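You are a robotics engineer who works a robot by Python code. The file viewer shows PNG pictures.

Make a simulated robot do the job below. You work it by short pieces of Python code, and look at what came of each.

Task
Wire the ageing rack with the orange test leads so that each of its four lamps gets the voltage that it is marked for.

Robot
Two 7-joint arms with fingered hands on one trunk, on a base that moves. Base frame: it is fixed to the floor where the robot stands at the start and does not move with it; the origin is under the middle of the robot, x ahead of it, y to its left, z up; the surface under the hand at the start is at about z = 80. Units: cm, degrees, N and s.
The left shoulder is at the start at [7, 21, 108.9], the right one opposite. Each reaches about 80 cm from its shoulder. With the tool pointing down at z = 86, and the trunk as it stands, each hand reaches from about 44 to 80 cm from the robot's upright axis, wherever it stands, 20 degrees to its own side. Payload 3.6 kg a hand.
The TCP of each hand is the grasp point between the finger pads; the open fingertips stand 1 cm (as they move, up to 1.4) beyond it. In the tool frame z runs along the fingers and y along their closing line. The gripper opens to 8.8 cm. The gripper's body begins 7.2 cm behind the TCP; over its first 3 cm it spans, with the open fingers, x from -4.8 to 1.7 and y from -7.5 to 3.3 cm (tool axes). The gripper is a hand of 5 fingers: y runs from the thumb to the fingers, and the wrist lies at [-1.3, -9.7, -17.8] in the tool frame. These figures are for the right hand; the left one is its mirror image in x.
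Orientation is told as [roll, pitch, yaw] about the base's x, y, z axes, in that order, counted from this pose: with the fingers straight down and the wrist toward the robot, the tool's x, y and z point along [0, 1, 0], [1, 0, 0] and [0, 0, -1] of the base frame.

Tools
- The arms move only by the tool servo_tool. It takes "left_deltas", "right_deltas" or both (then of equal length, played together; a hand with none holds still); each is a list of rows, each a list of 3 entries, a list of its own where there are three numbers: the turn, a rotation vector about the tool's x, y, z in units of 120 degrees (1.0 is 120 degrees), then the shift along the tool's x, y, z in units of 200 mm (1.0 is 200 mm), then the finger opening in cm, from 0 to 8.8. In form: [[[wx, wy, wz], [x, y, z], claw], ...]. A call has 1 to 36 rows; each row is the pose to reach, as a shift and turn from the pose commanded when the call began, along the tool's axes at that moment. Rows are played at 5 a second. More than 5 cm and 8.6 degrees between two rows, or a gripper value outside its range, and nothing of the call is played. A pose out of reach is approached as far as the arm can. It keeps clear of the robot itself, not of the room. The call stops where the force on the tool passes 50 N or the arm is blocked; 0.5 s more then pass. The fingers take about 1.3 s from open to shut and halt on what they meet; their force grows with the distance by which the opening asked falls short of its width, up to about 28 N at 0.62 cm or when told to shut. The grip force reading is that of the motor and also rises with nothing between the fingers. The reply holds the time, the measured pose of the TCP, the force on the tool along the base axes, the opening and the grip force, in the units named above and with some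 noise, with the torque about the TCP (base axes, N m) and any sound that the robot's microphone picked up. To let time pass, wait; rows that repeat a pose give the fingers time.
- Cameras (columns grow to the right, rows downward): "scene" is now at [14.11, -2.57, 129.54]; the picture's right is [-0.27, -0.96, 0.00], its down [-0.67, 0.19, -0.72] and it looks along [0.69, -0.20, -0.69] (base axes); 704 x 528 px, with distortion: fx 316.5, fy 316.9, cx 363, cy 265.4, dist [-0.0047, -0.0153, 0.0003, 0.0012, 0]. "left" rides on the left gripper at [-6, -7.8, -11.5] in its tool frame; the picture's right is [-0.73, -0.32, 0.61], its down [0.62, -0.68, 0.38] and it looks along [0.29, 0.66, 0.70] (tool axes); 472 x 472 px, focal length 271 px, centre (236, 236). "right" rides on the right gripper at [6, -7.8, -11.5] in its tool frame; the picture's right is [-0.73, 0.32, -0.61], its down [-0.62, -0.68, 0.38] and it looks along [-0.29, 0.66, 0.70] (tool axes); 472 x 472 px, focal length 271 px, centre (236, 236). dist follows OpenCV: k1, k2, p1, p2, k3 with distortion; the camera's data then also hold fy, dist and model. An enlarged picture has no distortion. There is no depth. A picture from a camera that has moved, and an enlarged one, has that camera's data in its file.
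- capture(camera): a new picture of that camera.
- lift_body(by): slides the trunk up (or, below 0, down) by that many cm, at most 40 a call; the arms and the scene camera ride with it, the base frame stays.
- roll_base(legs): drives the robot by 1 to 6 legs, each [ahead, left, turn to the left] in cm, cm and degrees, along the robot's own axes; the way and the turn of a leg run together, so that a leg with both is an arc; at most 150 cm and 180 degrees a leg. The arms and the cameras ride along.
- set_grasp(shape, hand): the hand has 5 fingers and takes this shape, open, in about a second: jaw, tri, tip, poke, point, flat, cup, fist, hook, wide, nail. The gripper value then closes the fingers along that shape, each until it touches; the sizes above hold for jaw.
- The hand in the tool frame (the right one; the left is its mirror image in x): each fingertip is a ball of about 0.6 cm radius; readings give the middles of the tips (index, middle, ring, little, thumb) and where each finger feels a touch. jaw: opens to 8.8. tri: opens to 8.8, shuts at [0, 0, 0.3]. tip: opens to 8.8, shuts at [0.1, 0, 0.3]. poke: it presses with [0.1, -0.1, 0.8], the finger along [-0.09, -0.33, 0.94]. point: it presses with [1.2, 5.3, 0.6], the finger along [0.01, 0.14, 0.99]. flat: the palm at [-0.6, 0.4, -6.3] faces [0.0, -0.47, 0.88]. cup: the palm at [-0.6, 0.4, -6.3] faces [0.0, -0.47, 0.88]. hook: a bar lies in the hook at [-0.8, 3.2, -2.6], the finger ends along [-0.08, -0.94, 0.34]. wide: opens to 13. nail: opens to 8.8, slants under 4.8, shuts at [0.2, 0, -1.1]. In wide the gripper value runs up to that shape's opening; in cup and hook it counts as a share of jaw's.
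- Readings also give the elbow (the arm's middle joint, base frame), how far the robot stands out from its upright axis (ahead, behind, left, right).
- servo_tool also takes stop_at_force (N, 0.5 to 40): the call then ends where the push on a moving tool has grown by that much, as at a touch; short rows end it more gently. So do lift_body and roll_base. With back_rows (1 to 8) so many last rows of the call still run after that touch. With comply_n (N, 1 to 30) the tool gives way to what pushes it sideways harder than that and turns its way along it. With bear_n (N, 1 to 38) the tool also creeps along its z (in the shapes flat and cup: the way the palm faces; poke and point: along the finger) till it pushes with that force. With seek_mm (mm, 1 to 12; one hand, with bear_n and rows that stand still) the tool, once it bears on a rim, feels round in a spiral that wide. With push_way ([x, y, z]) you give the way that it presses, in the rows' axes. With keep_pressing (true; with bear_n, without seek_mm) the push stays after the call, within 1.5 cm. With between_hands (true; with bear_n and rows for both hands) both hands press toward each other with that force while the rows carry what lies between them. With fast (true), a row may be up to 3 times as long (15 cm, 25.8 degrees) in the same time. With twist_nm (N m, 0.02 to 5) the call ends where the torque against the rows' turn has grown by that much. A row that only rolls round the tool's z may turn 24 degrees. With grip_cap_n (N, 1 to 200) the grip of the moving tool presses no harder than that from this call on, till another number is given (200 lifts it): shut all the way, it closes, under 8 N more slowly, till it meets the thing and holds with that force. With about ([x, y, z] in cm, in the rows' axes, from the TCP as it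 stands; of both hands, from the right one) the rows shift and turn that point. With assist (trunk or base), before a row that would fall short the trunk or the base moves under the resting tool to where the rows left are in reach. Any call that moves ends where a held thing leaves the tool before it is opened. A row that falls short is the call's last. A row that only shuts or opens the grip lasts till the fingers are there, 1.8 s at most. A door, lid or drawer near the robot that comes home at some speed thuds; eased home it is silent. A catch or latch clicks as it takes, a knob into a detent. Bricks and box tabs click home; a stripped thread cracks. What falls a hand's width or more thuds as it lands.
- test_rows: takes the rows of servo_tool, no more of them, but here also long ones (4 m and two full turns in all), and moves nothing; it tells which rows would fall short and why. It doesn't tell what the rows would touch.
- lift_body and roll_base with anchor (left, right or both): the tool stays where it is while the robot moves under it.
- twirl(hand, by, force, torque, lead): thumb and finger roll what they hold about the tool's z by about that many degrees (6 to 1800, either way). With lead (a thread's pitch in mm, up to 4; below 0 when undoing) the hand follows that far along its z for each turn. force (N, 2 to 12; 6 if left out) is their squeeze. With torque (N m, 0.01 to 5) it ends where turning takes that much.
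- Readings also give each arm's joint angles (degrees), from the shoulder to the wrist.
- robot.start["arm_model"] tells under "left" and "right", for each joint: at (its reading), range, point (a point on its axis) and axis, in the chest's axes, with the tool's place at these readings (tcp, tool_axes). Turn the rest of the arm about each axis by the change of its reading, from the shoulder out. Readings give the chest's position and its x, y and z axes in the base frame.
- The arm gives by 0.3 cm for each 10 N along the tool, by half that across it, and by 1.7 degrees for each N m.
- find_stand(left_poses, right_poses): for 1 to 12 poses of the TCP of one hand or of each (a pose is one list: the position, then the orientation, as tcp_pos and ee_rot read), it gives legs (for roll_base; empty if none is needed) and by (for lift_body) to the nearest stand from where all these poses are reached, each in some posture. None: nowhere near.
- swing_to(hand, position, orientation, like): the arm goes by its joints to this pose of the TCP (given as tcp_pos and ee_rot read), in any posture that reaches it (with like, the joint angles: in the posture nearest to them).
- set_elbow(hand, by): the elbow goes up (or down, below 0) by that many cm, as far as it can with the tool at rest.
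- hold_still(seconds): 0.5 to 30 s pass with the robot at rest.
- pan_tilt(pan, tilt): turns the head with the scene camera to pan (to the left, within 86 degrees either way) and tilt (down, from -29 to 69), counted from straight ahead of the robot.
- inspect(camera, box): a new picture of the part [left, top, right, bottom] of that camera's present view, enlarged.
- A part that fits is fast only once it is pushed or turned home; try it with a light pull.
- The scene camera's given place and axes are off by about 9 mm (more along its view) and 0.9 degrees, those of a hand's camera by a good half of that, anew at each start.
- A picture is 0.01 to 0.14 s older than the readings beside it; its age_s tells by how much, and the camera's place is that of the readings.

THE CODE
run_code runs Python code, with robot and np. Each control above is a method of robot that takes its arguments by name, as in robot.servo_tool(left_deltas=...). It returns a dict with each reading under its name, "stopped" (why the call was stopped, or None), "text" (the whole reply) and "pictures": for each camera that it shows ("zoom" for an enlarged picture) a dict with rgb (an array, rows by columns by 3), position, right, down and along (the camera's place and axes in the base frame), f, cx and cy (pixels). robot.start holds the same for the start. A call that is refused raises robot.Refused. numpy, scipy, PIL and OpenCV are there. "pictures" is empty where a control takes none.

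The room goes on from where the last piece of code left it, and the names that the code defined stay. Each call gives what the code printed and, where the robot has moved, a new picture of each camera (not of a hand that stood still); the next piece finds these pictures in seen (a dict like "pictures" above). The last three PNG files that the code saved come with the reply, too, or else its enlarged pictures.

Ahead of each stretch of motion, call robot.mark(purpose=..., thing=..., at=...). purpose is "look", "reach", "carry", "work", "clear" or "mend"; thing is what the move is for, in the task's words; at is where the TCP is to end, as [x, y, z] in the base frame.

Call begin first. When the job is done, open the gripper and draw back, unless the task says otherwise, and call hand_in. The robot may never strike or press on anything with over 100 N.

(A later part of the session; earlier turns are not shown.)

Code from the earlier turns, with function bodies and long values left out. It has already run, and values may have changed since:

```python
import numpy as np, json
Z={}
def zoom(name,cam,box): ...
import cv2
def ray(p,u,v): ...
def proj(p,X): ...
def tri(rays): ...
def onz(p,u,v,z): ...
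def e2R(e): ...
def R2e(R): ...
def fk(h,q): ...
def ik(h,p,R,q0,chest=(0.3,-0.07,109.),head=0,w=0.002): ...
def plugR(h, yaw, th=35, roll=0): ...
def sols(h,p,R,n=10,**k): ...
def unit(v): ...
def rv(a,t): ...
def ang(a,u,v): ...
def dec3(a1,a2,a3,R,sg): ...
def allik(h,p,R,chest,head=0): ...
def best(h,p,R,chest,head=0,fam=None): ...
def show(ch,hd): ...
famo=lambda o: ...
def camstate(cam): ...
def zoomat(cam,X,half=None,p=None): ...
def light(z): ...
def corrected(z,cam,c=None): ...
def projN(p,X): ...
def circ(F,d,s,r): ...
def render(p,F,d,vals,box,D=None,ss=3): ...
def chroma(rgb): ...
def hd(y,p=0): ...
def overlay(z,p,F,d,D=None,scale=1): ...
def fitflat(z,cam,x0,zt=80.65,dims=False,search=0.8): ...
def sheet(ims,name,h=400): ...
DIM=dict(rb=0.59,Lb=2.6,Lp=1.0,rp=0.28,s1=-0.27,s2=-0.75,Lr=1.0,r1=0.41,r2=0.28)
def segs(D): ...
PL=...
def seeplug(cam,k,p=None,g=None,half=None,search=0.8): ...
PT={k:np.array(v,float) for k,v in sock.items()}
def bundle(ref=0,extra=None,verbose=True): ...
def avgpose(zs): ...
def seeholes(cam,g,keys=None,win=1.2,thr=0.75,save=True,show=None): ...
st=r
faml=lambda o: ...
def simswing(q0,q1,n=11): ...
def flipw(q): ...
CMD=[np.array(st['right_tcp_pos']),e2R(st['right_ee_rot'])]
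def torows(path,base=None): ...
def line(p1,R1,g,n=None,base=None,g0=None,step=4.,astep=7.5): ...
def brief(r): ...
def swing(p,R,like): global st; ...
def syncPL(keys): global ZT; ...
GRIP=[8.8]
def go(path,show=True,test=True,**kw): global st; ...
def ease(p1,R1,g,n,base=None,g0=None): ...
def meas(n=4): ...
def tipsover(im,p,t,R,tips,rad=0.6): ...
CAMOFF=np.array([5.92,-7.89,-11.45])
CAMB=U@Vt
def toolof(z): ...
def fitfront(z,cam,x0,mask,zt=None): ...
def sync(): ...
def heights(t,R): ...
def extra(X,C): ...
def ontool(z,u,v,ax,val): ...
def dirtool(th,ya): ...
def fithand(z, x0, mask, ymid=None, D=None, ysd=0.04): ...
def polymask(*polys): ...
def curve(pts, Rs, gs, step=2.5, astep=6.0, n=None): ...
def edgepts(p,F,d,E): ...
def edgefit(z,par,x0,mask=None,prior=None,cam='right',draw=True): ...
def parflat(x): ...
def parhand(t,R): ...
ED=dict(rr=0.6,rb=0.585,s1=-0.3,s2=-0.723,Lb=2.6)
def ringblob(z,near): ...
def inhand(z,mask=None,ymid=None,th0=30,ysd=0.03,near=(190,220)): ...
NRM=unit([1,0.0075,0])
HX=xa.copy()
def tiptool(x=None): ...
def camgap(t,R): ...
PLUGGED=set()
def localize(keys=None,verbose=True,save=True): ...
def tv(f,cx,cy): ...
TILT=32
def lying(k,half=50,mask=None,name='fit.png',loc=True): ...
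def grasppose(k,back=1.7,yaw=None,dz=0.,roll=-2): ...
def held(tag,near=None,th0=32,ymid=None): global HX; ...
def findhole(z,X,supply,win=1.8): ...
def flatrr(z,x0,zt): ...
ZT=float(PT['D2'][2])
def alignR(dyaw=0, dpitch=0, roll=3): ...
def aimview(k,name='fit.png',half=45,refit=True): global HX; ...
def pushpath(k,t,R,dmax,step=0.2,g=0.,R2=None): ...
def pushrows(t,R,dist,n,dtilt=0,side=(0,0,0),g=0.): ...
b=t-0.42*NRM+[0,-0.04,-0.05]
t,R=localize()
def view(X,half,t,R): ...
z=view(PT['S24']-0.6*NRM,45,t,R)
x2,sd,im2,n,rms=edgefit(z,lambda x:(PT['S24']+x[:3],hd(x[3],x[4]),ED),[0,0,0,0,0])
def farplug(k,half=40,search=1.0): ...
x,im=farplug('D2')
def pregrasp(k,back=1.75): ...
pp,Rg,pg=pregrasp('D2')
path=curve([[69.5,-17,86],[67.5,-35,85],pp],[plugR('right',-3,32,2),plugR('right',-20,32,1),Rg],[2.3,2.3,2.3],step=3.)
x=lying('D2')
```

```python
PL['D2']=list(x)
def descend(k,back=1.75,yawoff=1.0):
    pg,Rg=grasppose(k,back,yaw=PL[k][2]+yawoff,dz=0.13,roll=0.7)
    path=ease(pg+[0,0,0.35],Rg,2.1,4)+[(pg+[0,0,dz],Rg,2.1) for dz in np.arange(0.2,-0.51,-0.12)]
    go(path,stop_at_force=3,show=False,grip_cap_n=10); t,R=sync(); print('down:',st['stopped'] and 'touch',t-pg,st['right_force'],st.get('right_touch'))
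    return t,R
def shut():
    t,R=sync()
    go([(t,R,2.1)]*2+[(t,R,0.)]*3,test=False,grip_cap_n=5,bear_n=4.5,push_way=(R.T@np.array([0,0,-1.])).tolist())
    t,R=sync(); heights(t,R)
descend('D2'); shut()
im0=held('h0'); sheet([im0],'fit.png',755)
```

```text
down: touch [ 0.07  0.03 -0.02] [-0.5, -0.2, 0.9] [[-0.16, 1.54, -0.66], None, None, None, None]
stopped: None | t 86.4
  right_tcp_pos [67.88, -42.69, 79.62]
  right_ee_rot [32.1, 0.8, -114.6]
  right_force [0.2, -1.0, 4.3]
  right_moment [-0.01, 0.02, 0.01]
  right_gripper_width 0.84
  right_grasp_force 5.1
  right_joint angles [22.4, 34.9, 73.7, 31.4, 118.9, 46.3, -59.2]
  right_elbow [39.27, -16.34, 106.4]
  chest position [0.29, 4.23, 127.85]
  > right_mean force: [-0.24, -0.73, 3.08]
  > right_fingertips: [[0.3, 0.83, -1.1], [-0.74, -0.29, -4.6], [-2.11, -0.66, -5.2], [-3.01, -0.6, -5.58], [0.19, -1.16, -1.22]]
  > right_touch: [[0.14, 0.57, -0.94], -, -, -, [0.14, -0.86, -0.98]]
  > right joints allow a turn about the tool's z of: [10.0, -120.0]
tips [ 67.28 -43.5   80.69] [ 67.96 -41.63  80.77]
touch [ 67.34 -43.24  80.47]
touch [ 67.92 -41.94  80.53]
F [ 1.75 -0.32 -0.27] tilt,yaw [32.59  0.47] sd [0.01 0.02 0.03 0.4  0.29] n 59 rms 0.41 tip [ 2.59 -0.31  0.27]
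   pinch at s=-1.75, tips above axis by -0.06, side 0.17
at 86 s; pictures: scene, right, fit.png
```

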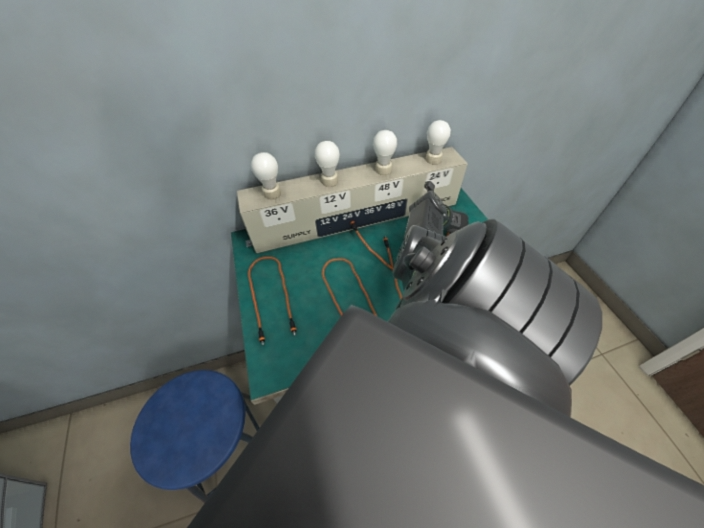

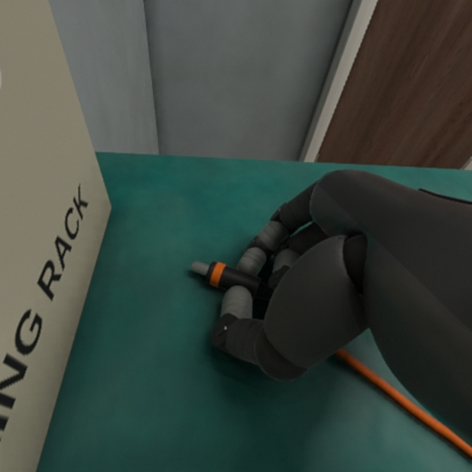

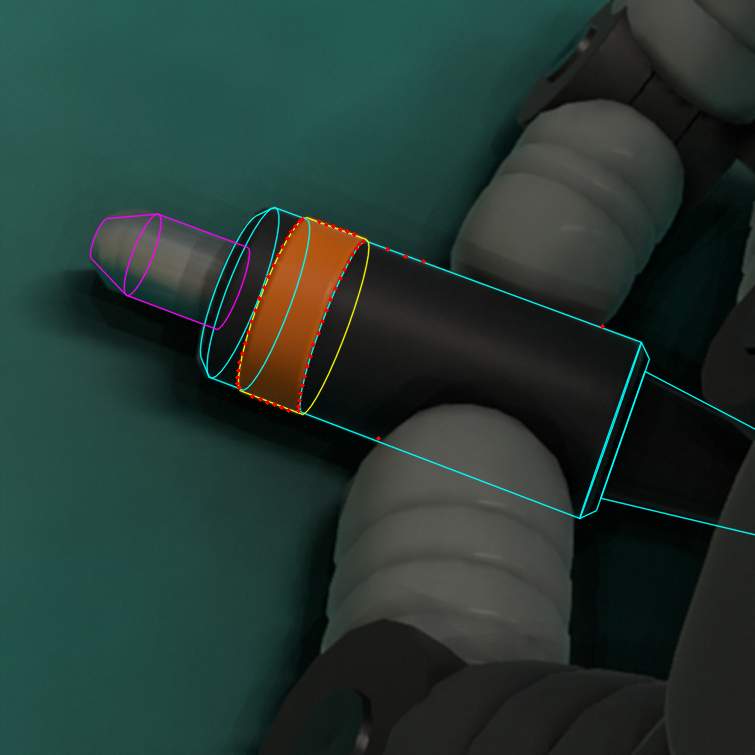

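```python
def ymidnow():
    f=np.array(st['right_fingertips']); tc=st.get('right_touch') or [None]*5; v=[(f[0][1]+f[4][1])/2+0.02]
    if tc[0] is not None and tc[4] is not None: v+= [(tc[0][1]+tc[4][1])/2]*2
    return float(np.mean(v))-0.05
def inhand(z,mask=None,ymid=None,th0=30,ysd=0.03,near=(190,220)):
    t,R=toolof(z); c=ringblob(z,near); X=ontool(z,c[0],c[1],1,-0.25 if ymid is None else ymid); F=X+0.5*dirtool(th0,0)
    def par(x):
        k=x[5]; return t+R@x[:3],R@dirtool(*x[3:5]),dict(ED,rr=ED['rr']*k,rb=ED['rb']*k,s1=ED['s1']*k,s2=ED['s2']*k)
    def pr(x):
        d=dirtool(*x[3:5]); c=x[:3]+((np.array([.2,-.2,-1.05])-x[:3])@d)*d
        return [(x[5]-1)/(0.009 if ymid is not None else 1e-4),0 if ymid is None else (c[1]-ymid)/0.04]
    x,sd,im,n,rms=edgefit(z,par,np.r_[F,th0,0,1.],mask,prior=pr)
    print('F',x[:3],'tilt,yaw',x[3:5],'scale %.3f'%x[5],'n',n,'rms %.2f'%rms,'ymid',None if ymid is None else round(ymid,2))
    return x[:5],im
def lift(dx=-0.3):
    t,R=sync(); d=R@dirtool(TILT,0)
    go([(t+dz*(dx*d+[0,0,1]),R,0.) for dz in(0.3,0.8,1.5,2.1,2.5)],test=False,grip_cap_n=20)
robot.mark(purpose='carry',thing='second plug of the 24 V lead, to the 24 V lamp socket',at=[72,-40,89.6])
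lift()
im1=held('h1',ymid=ymidnow()); sheet([im0,im1],'fit.png',755)
```

```text
stopped: None | t 87.8
  right_tcp_pos [67.16, -42.32, 81.88]
  right_ee_rot [32.0, 0.8, -114.7]
  right_force [0.4, -0.2, 1.1]
  right_moment [-0.01, 0.0, 0.01]
  right_gripper_width 0.62
  right_grasp_force 9.3
  right_joint angles [22.0, 28.5, 76.6, 47.4, 123.7, 50.8, -70.8]
  right_elbow [37.58, -13.47, 104.04]
  chest position [0.34, 4.22, 127.85]
  > right_fingertips: [[0.35, 0.68, -0.97], [-0.69, -0.17, -4.92], [-2.11, -0.36, -5.48], [-3.13, -0.39, -5.88], [0.21, -1.12, -1.14]]
  > right_touch: [[0.15, 0.43, -0.96], -, -, -, [0.17, -0.75, -1.08]]
  > right joints allow a turn about the tool's z of: [30.0, -150.0]
F [ 1.69 -0.27 -0.08] tilt,yaw [31.41 -1.53] scale 1.001 n 63 rms 0.45 ymid -0.22
   pinch at s=-1.72, tips above axis by 0.10, side 0.01
at 88 s; pictures: scene, right, fit.png
```

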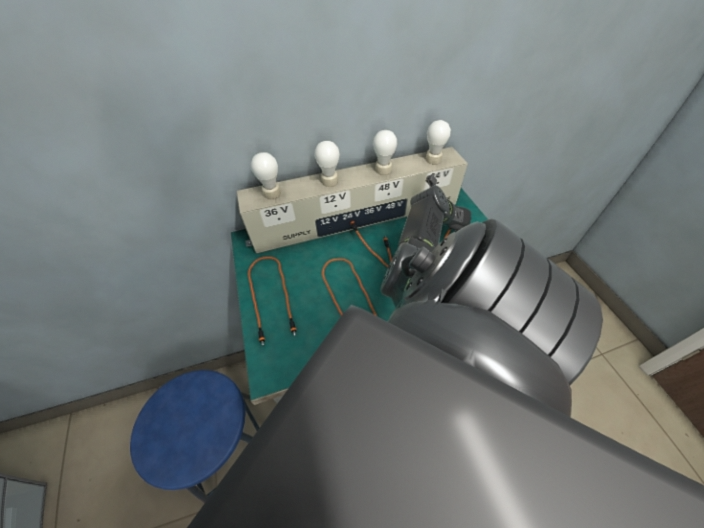

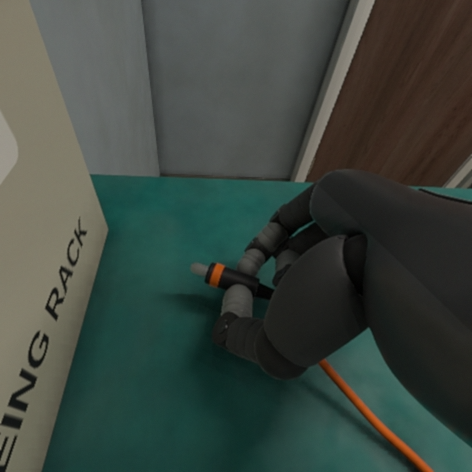

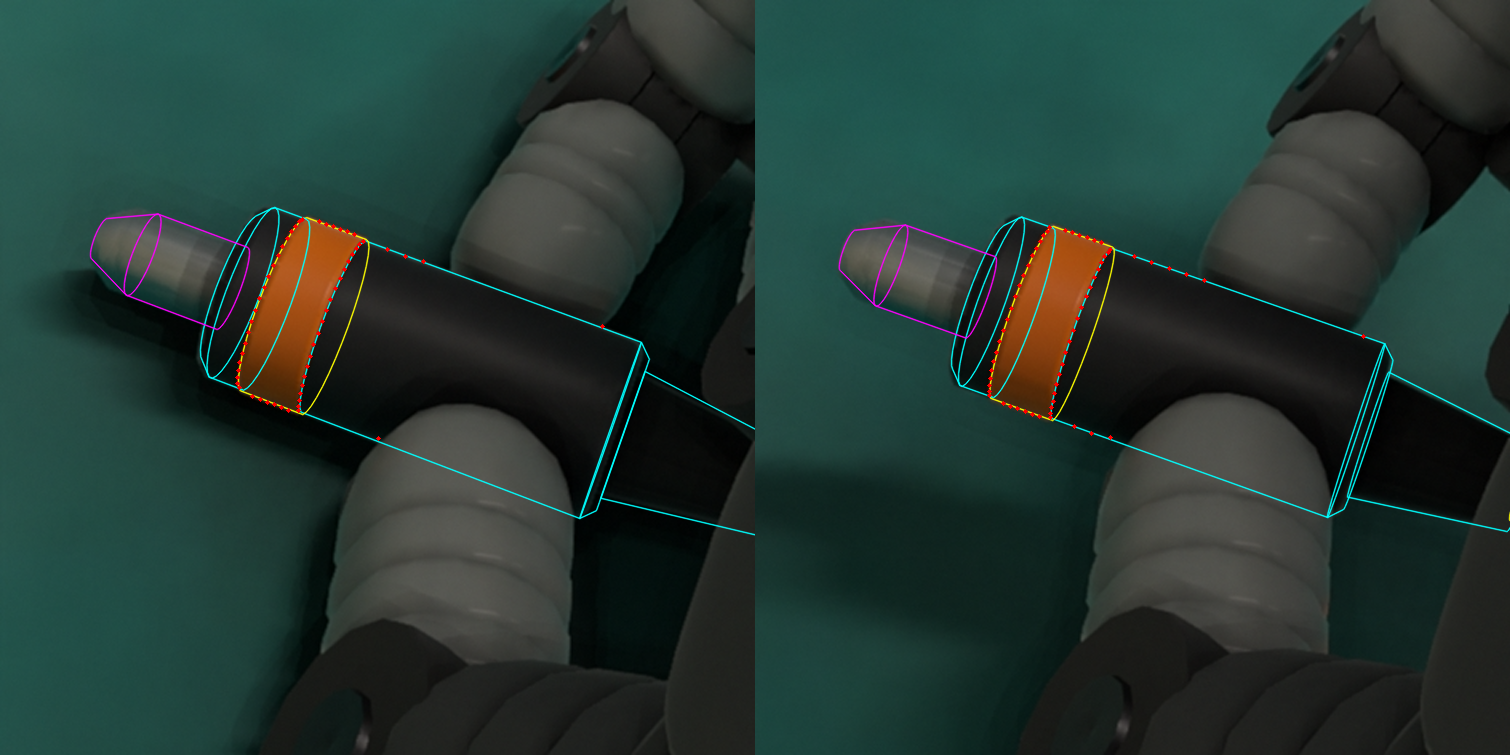

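```python
def aimview(k,name='fit.png',half=45,refit=True):
    global HX
    t,R=localize(); z=view(t+R@(HX[:3]-0.3*dirtool(*HX[3:])),half,t,R); Z['aim']=z
    zc=corrected(z,'right')
    x,im=inhand(z,None,ymidnow(),th0=HX[3],near=proj(zc,t+R@(HX[:3]-0.5*dirtool(*HX[3:])))); HX=x
    for rr in(0.315,0.385): cv2.polylines(im,[np.round(((projN(zc,circ(PT[k],NRM,0,rr))+.5)*1.6-.5)*16).astype(np.int32)],True,(255,255,255),1,cv2.LINE_AA,4)
    raw=cv2.resize((255*(z['rgb']/255.)**0.7).astype(np.uint8),None,fx=1.6,fy=1.6,interpolation=cv2.INTER_CUBIC)
    sheet([raw,im],name,755); d=R@dirtool(*HX[3:])
    print('tip-hole',t+R@tiptool()-PT[k],'F-hole',t+R@HX[:3]-PT[k],'plug yaw,pitch',np.degrees([np.arctan2(d[1],d[0]),np.arcsin(d[2])]),'camgap %.2f'%camgap(t,R))
    return t,R
R1=alignR(1,1,3); goal=PT['L24']-0.45*NRM-R1@tiptool(); print(goal,camgap(goal+1.37*NRM,R1))
sync()
path=curve([[68,-41,86.5],goal-1.5*NRM,goal],[plugR('right',-12,32,2),R1,R1],[0,0,0],step=2.2); print(len(path))
go(path)
t,R=aimview('L24')
```

```text
[ 72.06 -39.99  89.61] 1.118912374673851
7
stopped: None | t 89.7
  right_tcp_pos [72.28, -39.85, 89.44]
  right_ee_rot [32.2, 2.8, -90.2]
  right_force [-0.1, -0.8, 0.3]
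  right_moment [0.0, 0.0, 0.01]
  right_gripper_width 0.53
  right_grasp_force 8.8
  right_joint angles [21.4, 28.2, 74.3, 63.7, 152.1, 52.6, -110.8]
  right_elbow [37.81, -14.1, 104.47]
  chest position [0.43, 4.19, 127.88]
  > right_fingertips: [[0.35, 0.68, -0.97], [-0.69, -0.17, -4.92], [-2.11, -0.36, -5.48], [-3.13, -0.39, -5.88], [0.21, -1.12, -1.14]]
  > right_touch: [[0.29, 0.47, -0.91], -, -, -, [0.15, -0.73, -1.02]]
  > right joints allow a turn about the tool's z of: [50.0, -20.0]
localize ['L24'] [-0.05  0.04 -0.04 -0.    0.    0.01] res 0.3
F [ 1.68 -0.27  0.01] tilt,yaw [31.16 -1.72] scale 1.007 n 63 rms 0.37 ymid -0.2
tip-hole [-0.32  0.05 -0.06] F-hole [-1.24  0.03 -0.08] plug yaw,pitch [1.5  1.23] camgap 2.38
at 90 s; pictures: scene, right, fit.png
```

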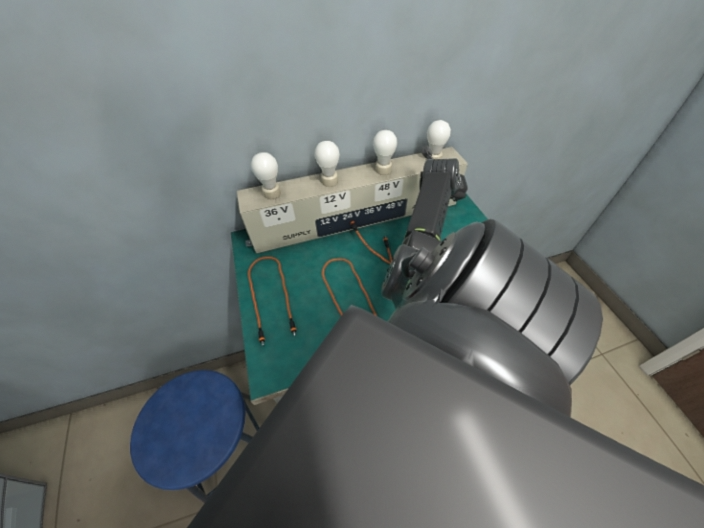

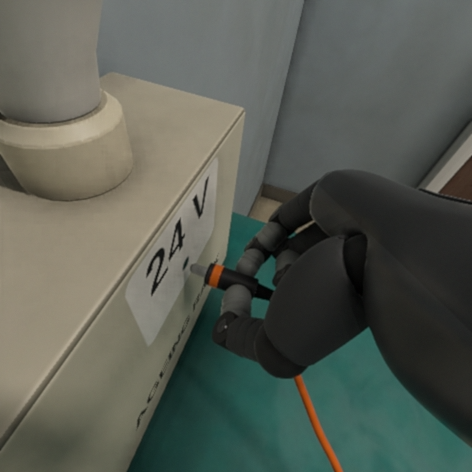

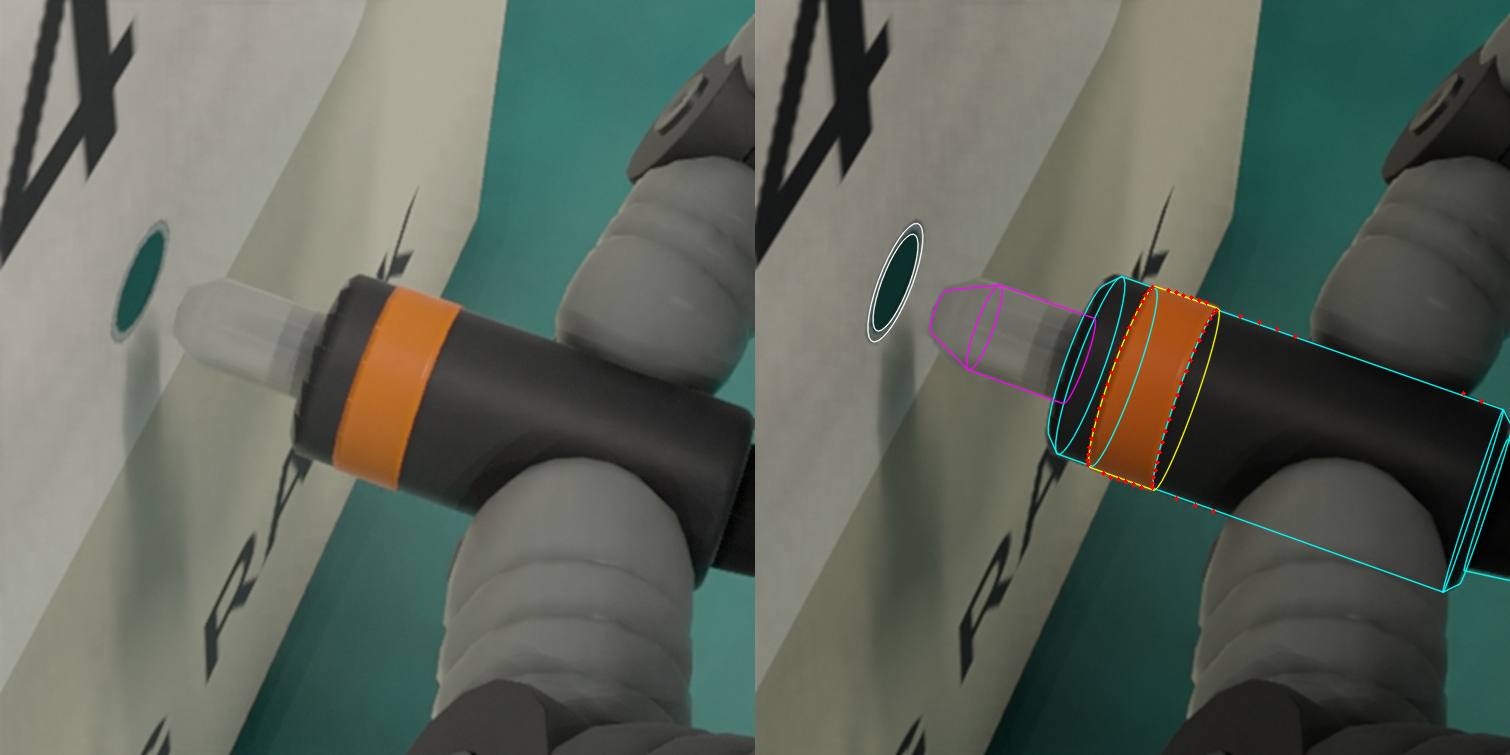

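```python
robot.mark(purpose='work',thing='plug into the 24 V lamp socket',at=(t+1.3*NRM).tolist())
go(pushpath('L24',t,R,0.35),test=False,stop_at_force=3.5)
t,R=aimview('L24')
```

```text
stopped: None | t 91.1
  right_tcp_pos [72.92, -39.93, 89.54]
  right_ee_rot [32.3, 2.8, -90.2]
  right_force [-3.5, -0.1, -0.7]
  right_moment [0.03, -0.03, -0.01]
  right_gripper_width 0.57
  right_grasp_force 14.8
  right_joint angles [22.2, 29.3, 73.8, 61.5, 151.2, 52.1, -109.9]
  right_elbow [38.26, -14.32, 104.58]
  chest position [0.32, 4.2, 127.91]
  > right_fingertips: [[0.3, 0.8, -1.1], [-0.69, -0.17, -4.92], [-2.11, -0.36, -5.48], [-3.13, -0.39, -5.88], [0.21, -1.12, -1.14]]
  > right_touch: [[0.25, 0.43, -0.76], -, -, -, [0.25, -0.68, -0.9]]
  > right joints allow a turn about the tool's z of: [50.0, -20.0]
localize [] [0. 0. 0. 0. 0. 0.] res None
F [ 1.59 -0.26  0.02] tilt,yaw [30.46 -1.69] scale 1.014 n 62 rms 0.46 ymid -0.18
tip-hole [ 0.2   0.04 -0.04] F-hole [-0.72  0.02 -0.07] plug yaw,pitch [1.29 1.93] camgap 1.77
at 91 s; pictures: scene, right, fit.png
```

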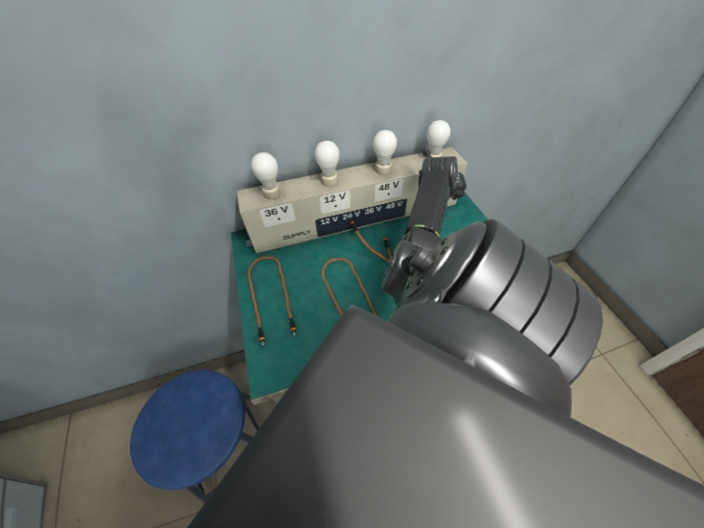

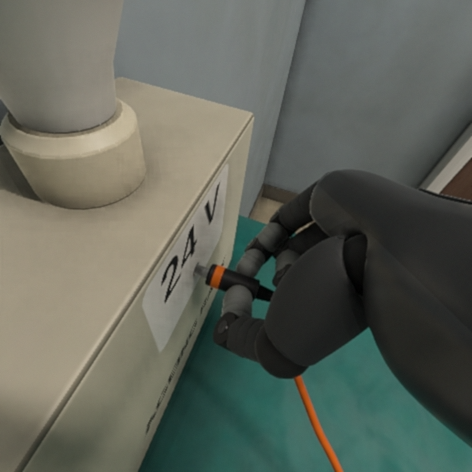

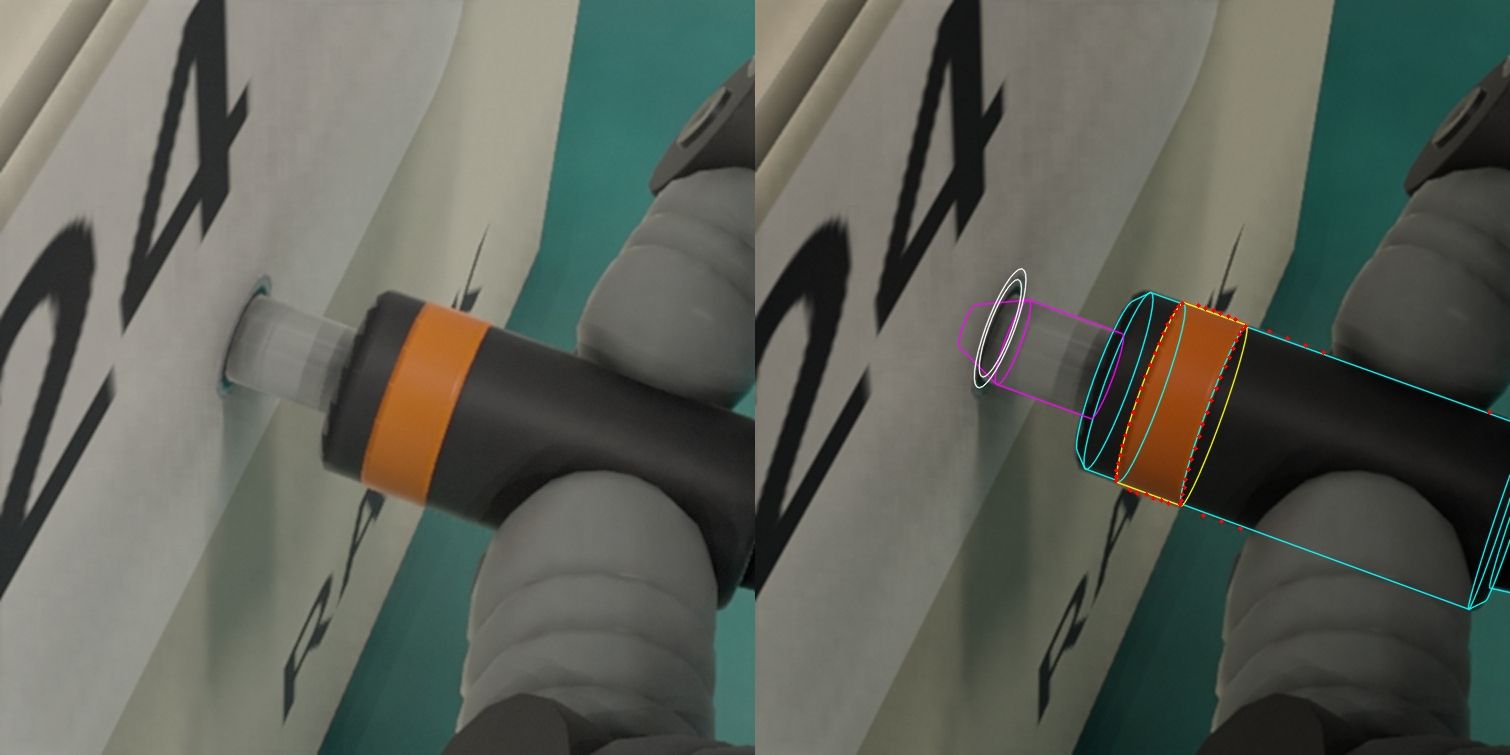

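```python
go(pushrows(t,R,1.25,7,0,side=(0,0,0.03)),test=False,stop_at_force=14)
t,R=aimview('L24')
```

```text
stopped: None | t 93.1
  right_tcp_pos [73.63, -39.92, 89.64]
  right_ee_rot [32.3, 2.8, -90.2]
  right_force [-10.1, 0.3, 0.3]
  right_moment [-0.02, -0.05, 0.0]
  right_gripper_width 0.56
  right_grasp_force 20.1
  right_joint angles [23.6, 31.2, 72.8, 57.6, 149.8, 50.8, -108.2]
  right_elbow [38.84, -14.42, 105.6]
  chest position [0.16, 4.14, 127.89]
  > right_fingertips: [[0.3, 0.8, -1.1], [-0.69, -0.17, -4.92], [-2.11, -0.36, -5.48], [-3.13, -0.39, -5.88], [-0.01, -1.1, -1.13]]
  > right_touch: [[0.33, 0.43, -0.86], -, -, -, [0.16, -0.58, -0.92]]
  > right joints allow a turn about the tool's z of: [40.0, -20.0]
  > heard: snap
localize [] [0. 0. 0. 0. 0. 0.] res None
F [ 1.39 -0.25 -0.07] tilt,yaw [31.43 -3.13] scale 1.015 n 56 rms 0.31 ymid -0.14
tip-hole [ 0.83 -0.05 -0.16] F-hole [-0.09 -0.1  -0.17] plug yaw,pitch [2.89 0.95] camgap 0.91
at 93 s; pictures: scene, right, fit.png
```

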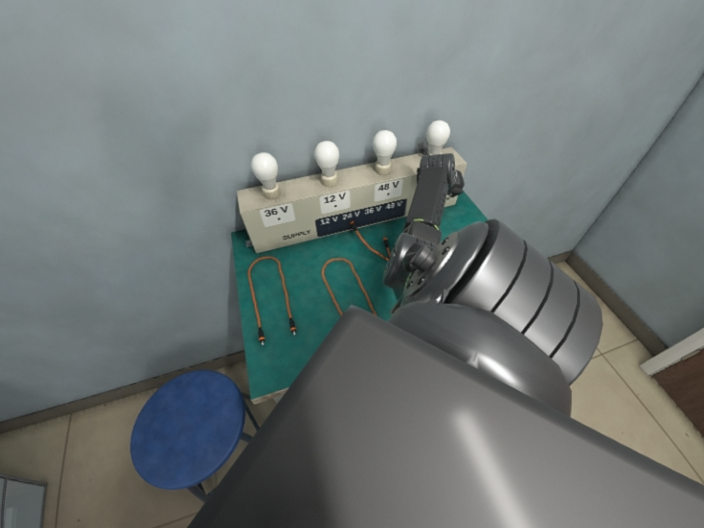

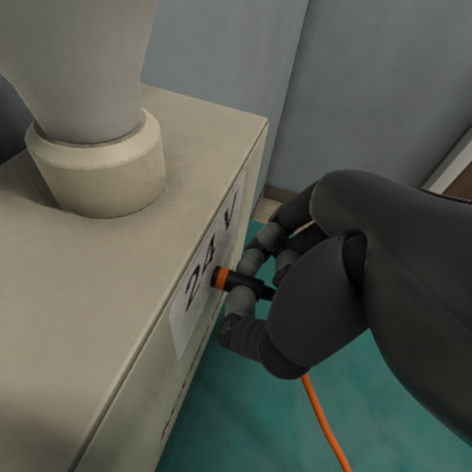

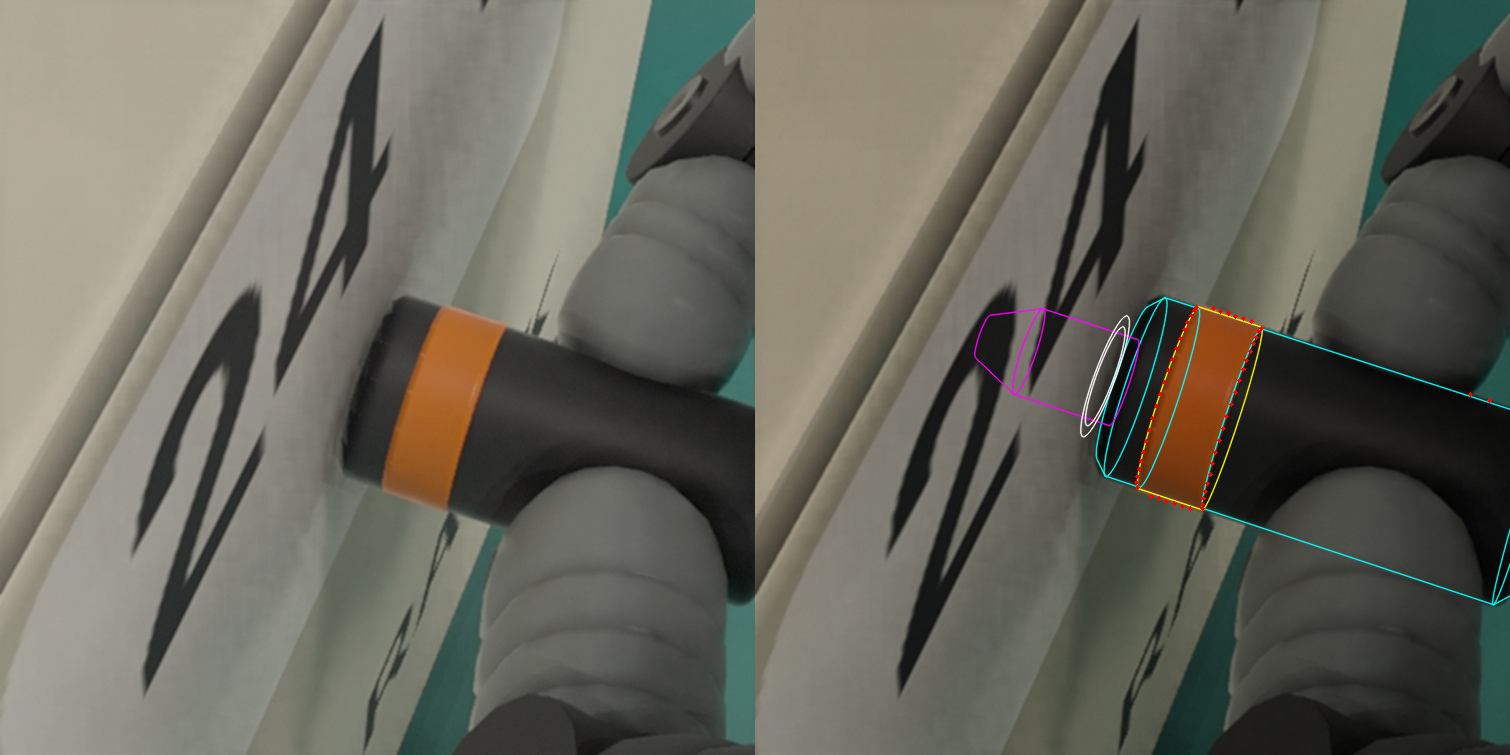

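```python
PLUGGED.add('L24')
def release(t,R):
    b=t-0.45*NRM
    return [(b,R,0.),(b,R,2.4),(b+[-0.3,0,0.6],R,2.4)]
def chain(head,pts,Rs,gs,**k):
    sv=(CMD[0].copy(),CMD[1].copy(),GRIP[0]); CMD[0],CMD[1],GRIP[0]=head[-1]
    p=curve(pts,Rs,gs,**k); CMD[0],CMD[1],GRIP[0]=sv; return head+p
robot.mark(purpose='clear',thing='plug in the 24 V lamp socket',at=(t+[-2,1,2.5]).tolist())
go(release(t,R)+[(t+[-1.5,0.2,1.7],R,2.4)],test=False,show=False); print(st['stopped'],st['right_force'])
sync(); PL['C2']=list((PT['C2']+0.5*hd(-9.5))[:2])+[-9.5]; PL['C1']=list((PT['C1']+0.5*hd(-9.8))[:2])+[-9.8]
pp,Rg,pg=pregrasp('C2'); print(pp)
robot.mark(purpose='reach',thing='plug of the lead for the 48 V lamp',at=pg.tolist())
path=curve([[68.5,-34,91],[65.5,-29,85.5],pp+[0,0,0.3]],[R,Rg,Rg],[2.3]*3,step=2.8); print(len(path)); go(path)
x=lying('C2')
```

```text
None [-0.6, 0.6, -0.4]
[ 64.26 -28.43  81.5 ]
10
stopped: None | t 97.6
  right_tcp_pos [64.19, -28.49, 81.51]
  right_ee_rot [31.6, 0.6, -99.2]
  right_force [0.3, 0.1, -0.1]
  right_moment [0.01, 0.02, -0.02]
  right_gripper_width 2.32
  right_grasp_force 0.0
  right_joint angles [22.7, 1.2, 76.4, 81.0, 129.6, 48.8, -92.5]
  right_elbow [30.58, -1.87, 99.88]
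  chest position [0.3, 4.18, 127.87]
  > right_fingertips: [[0.19, 1.65, -0.96], [-0.73, -0.36, -3.96], [-2.23, -0.61, -4.67], [-3.09, -0.63, -5.22], [0.09, -1.9, -1.1]]
  > right joints allow a turn about the tool's z of: [160.0, -360.0]
localize [] [0. 0. 0. 0. 0. 0.] res None
C2 [ 66.83 -28.73  -9.25] was [ 66.8  -28.75  -9.5 ] sd [0.   0.   0.18] n 70 rms 0.55
at 98 s; pictures: scene, right, fit.png
```

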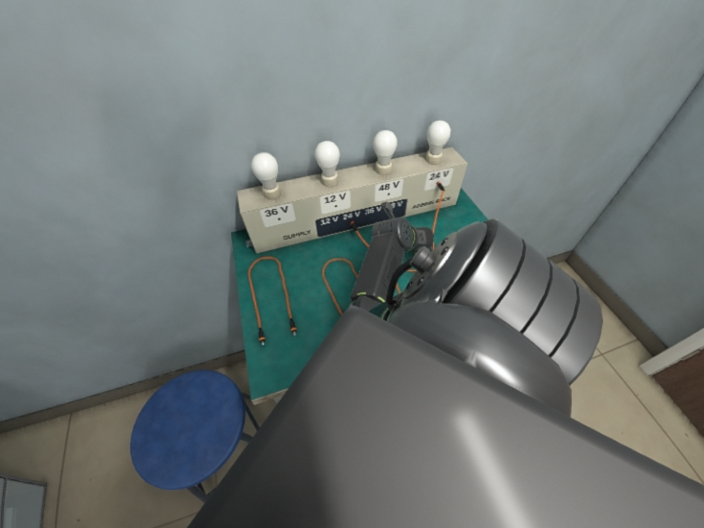

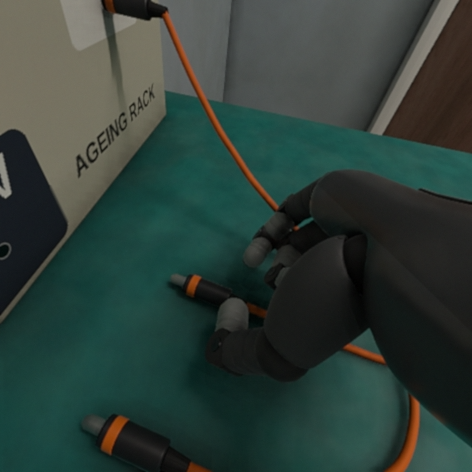

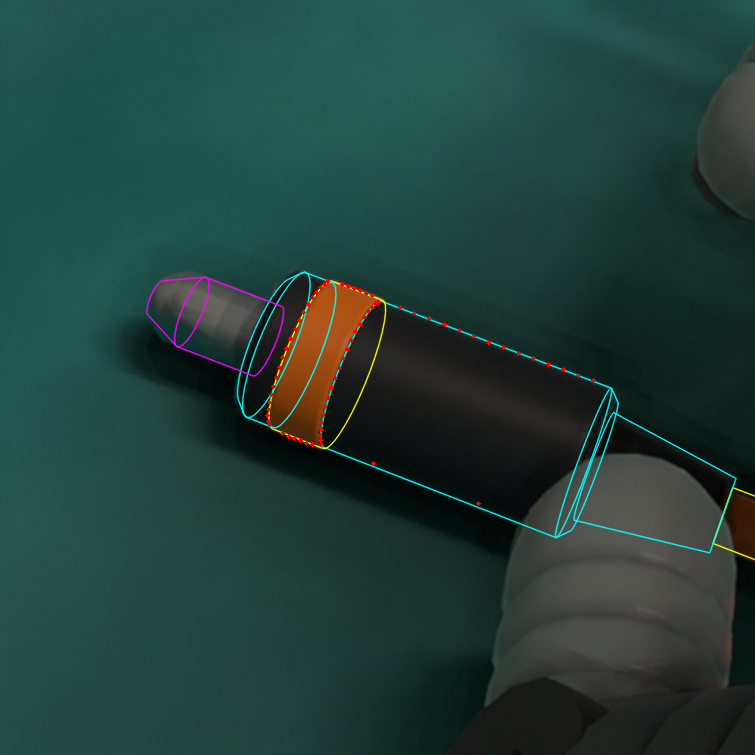

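```python
PL['C2']=list(x)
p=corrected(camstate('right'),'right')
for uv in[(245,170),(275,205),(300,232),(395,368),(415,400),(408,455),(350,348)]: print(uv,onz(p,*uv,80.4),onz(p,*uv,82))
pg,Rg=grasppose('C2',1.75,dz=0.13); print('little knuckle',pg+Rg@[-4.22,1.28,-3.3],'ring',pg+Rg@[-2.6,1.5,-2.7])
x1=lying('C1',half=60,name='fit2.png',loc=False)
```

```text
(245, 170) [ 65.28 -40.98  80.4 ] [ 65.17 -38.66  82.  ]
(275, 205) [ 62.32 -37.26  80.4 ] [ 62.56 -35.38  82.  ]
(300, 232) [ 60.3  -34.94  80.4 ] [ 60.77 -33.32  82.  ]
(395, 368) [ 55.18 -26.71  80.4 ] [ 56.24 -26.04  82.  ]
(415, 400) [ 54.5  -25.39  80.4 ] [ 55.64 -24.87  82.  ]
(408, 455) [ 55.4  -23.12  80.4 ] [ 56.44 -22.87  82.  ]
(350, 348) [ 57.48 -27.23  80.4 ] [ 58.27 -26.5   82.  ]
little knuckle [ 60.   -29.05  80.34] ring [ 61.64 -29.53  80.7 ]
C1 [ 67.97 -21.63  -9.  ] was [ 67.93 -21.65  -9.8 ] sd [0.   0.   0.15] n 80 rms 1.12
at 98 s; pictures: fit2.png
```

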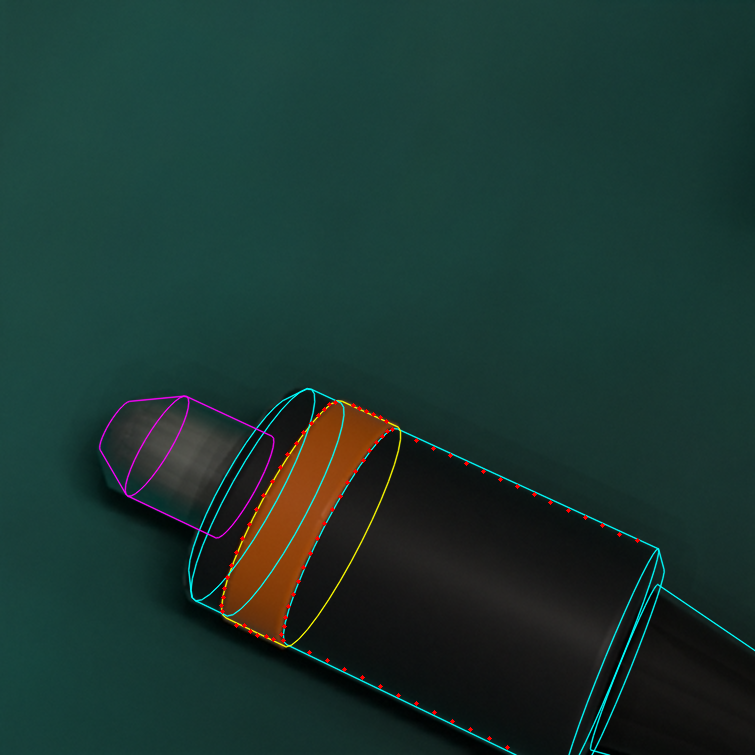

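```python
PL['C1']=list(x1)
descend('C2'); shut()
im0=held('h0',ymid=ymidnow())
f=np.array(st['right_fingertips']); m=(f[0]+f[4])/2; d=dirtool(*HX[3:]); cc=(m-HX[:3])@np.cross([0,1,0],d)
if cc<0.3 and st['right_grasp_force']>2.5:
    robot.mark(purpose='carry',thing='plug of the 48 V lead, to the 48 V supply socket',at=[72,-27.1,82.3])
    lift(dx=0.4); im1=held('h1',ymid=ymidnow()); sheet([im0,im1],'fit.png',755)
else: sheet([im0],'fit.png',755)
```

```text
down: touch [ 0.08 -0.01 -0.04] [0.2, 0.0, 1.2] [[-0.21, 1.27, -0.45], None, None, None, None]
stopped: None | t 102.4
  right_tcp_pos [65.66, -28.61, 79.59]
  right_ee_rot [32.2, 0.8, -98.2]
  right_force [0.7, 0.0, 3.2]
  right_moment [-0.04, 0.0, 0.0]
  right_gripper_width 0.8
  right_grasp_force 5.1
  right_joint angles [22.6, 4.1, 76.1, 73.5, 128.0, 45.1, -88.5]
  right_elbow [31.54, -3.29, 100.08]
  chest position [0.35, 4.35, 128.0]
  > right_mean force: [-0.22, -0.22, 2.9]
  > right_fingertips: [[0.35, 0.84, -1.08], [-0.73, -0.32, -4.31], [-2.06, -0.59, -4.8], [-2.93, -0.67, -5.4], [0.18, -1.28, -1.17]]
  > right_touch: [[0.2, 0.46, -0.98], -, -, -, [0.15, -0.89, -0.99]]
  > right joints allow a turn about the tool's z of: [170.0, -360.0]
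tips [ 65.16 -29.51  80.67] [ 65.27 -27.38  80.68]
touch [ 65.14 -29.12  80.51]
touch [ 65.29 -27.78  80.51]
F [ 1.68 -0.31 -0.27] tilt,yaw [29.79 -1.2 ] scale 1.008 n 58 rms 0.37 ymid -0.26
   pinch at s=-1.65, tips above axis by 0.04, side 0.06
stopped: None | t 103.9
  right_tcp_pos [66.58, -28.63, 81.97]
  right_ee_rot [32.2, 0.8, -98.2]
  right_force [-1.4, 0.4, 0.3]
  right_moment [0.01, 0.01, 0.03]
  right_gripper_width 0.55
  right_grasp_force 9.1
  right_joint angles [24.1, 4.8, 75.3, 76.2, 129.2, 48.4, -91.7]
  right_elbow [32.29, -3.08, 100.56]
  chest position [0.32, 4.27, 127.87]
  > right_fingertips: [[0.41, 0.64, -0.95], [-0.67, -0.21, -4.97], [-2.1, -0.39, -5.37], [-3.07, -0.51, -5.88], [0.16, -1.18, -1.22]]
  > right_touch: [[0.35, 0.47, -0.95], -, -, -, [0.25, -0.77, -1.14]]
  > right joints allow a turn about the tool's z of: [170.0, -360.0]
F [ 1.7  -0.43 -0.27] tilt,yaw [27.53 -6.36] scale 1.003 n 64 rms 0.44 ymid -0.23
   pinch at s=-1.64, tips above axis by 0.07, side -0.02
at 104 s; pictures: scene, right, fit.png
```

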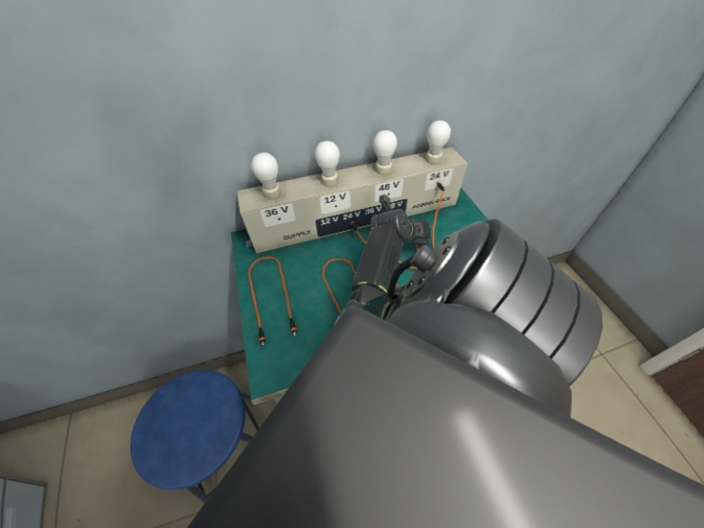

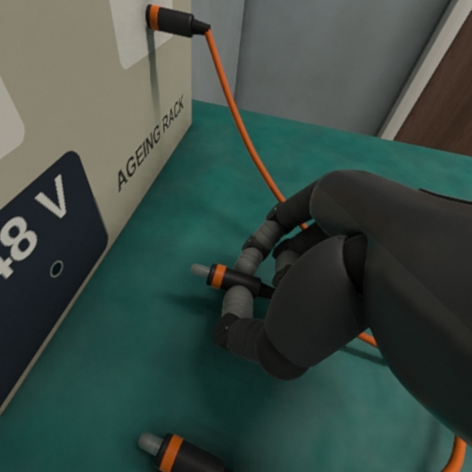

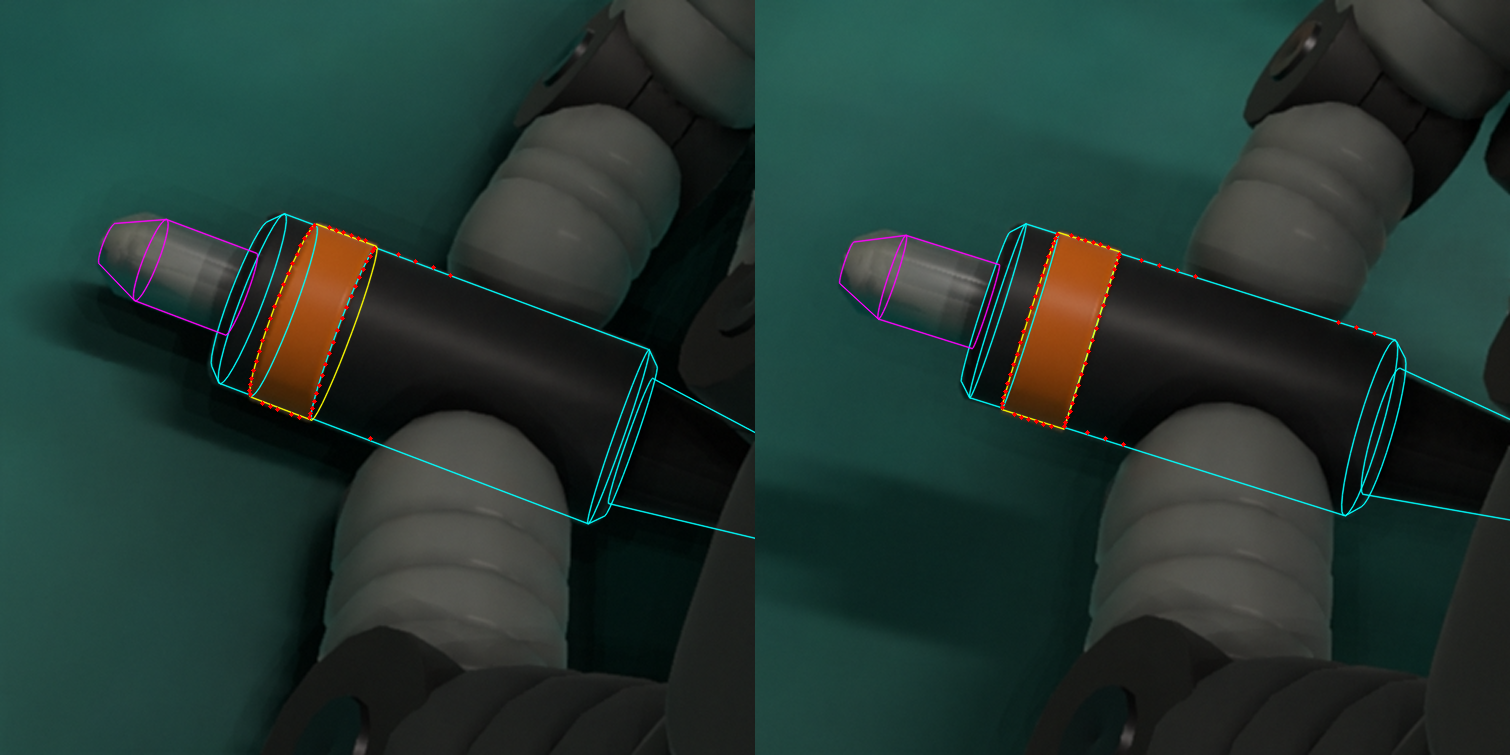

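```python
def entry(k,gap=0.45,roll=3,need=-0.1):
    for m in np.arange(0.5,4.1,0.5):
        R1=alignR(m,m,roll); goal=PT[k]-gap*NRM-R1@tiptool()
        if k[0]=='L' and m>=1 or camgap(goal+(gap+0.92+0.35)*NRM,R1)>need: break
    print('entry misalign',m,'final camgap %.2f'%camgap(goal+(gap+1.27)*NRM,R1)); return goal,R1
goal,R1=entry('S48'); localize()
path=curve([goal-1.6*NRM,goal],[R1,R1],[0,0],step=1.8); print(len(path)); go(path)
t,R=aimview('S48')
```

```text
entry misalign 3.0 final camgap -0.09
localize ['S48'] [-0.13  0.05 -0.13 -0.01  0.03  0.03] res 0.5
5
stopped: None | t 105.4
  right_tcp_pos [72.06, -26.96, 82.2]
  right_ee_rot [29.7, 3.4, -92.9]
  right_force [0.4, 0.2, -0.6]
  right_moment [0.0, 0.02, -0.01]
  right_gripper_width 0.56
  right_grasp_force 8.8
  right_joint angles [28.8, 12.7, 72.2, 63.7, 130.6, 48.7, -94.2]
  right_elbow [36.32, -5.19, 102.55]
  chest position [0.36, 4.26, 127.87]
  > right_fingertips: [[0.41, 0.64, -0.95], [-0.67, -0.21, -4.97], [-2.1, -0.38, -5.48], [-3.07, -0.51, -5.88], [0.25, -1.23, -1.25]]
  > right_touch: [[0.37, 0.37, -1.07], -, -, -, [0.25, -0.82, -1.11]]
  > right joints allow a turn about the tool's z of: [70.0, -150.0]
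localize ['S36', 'S48', 'L48'] [ 0.04 -0.05 -0.11 -0.05 -0.01 -0.01] res 0.6
F [ 1.85 -0.38 -0.34] tilt,yaw [25.75 -3.26] scale 0.995 n 63 rms 0.52 ymid -0.29
tip-hole [-0.4  -0.07  0.14] F-hole [-1.32 -0.08  0.07] plug yaw,pitch [0.24 4.28] camgap 1.60
at 105 s; pictures: scene, right, fit.png
```

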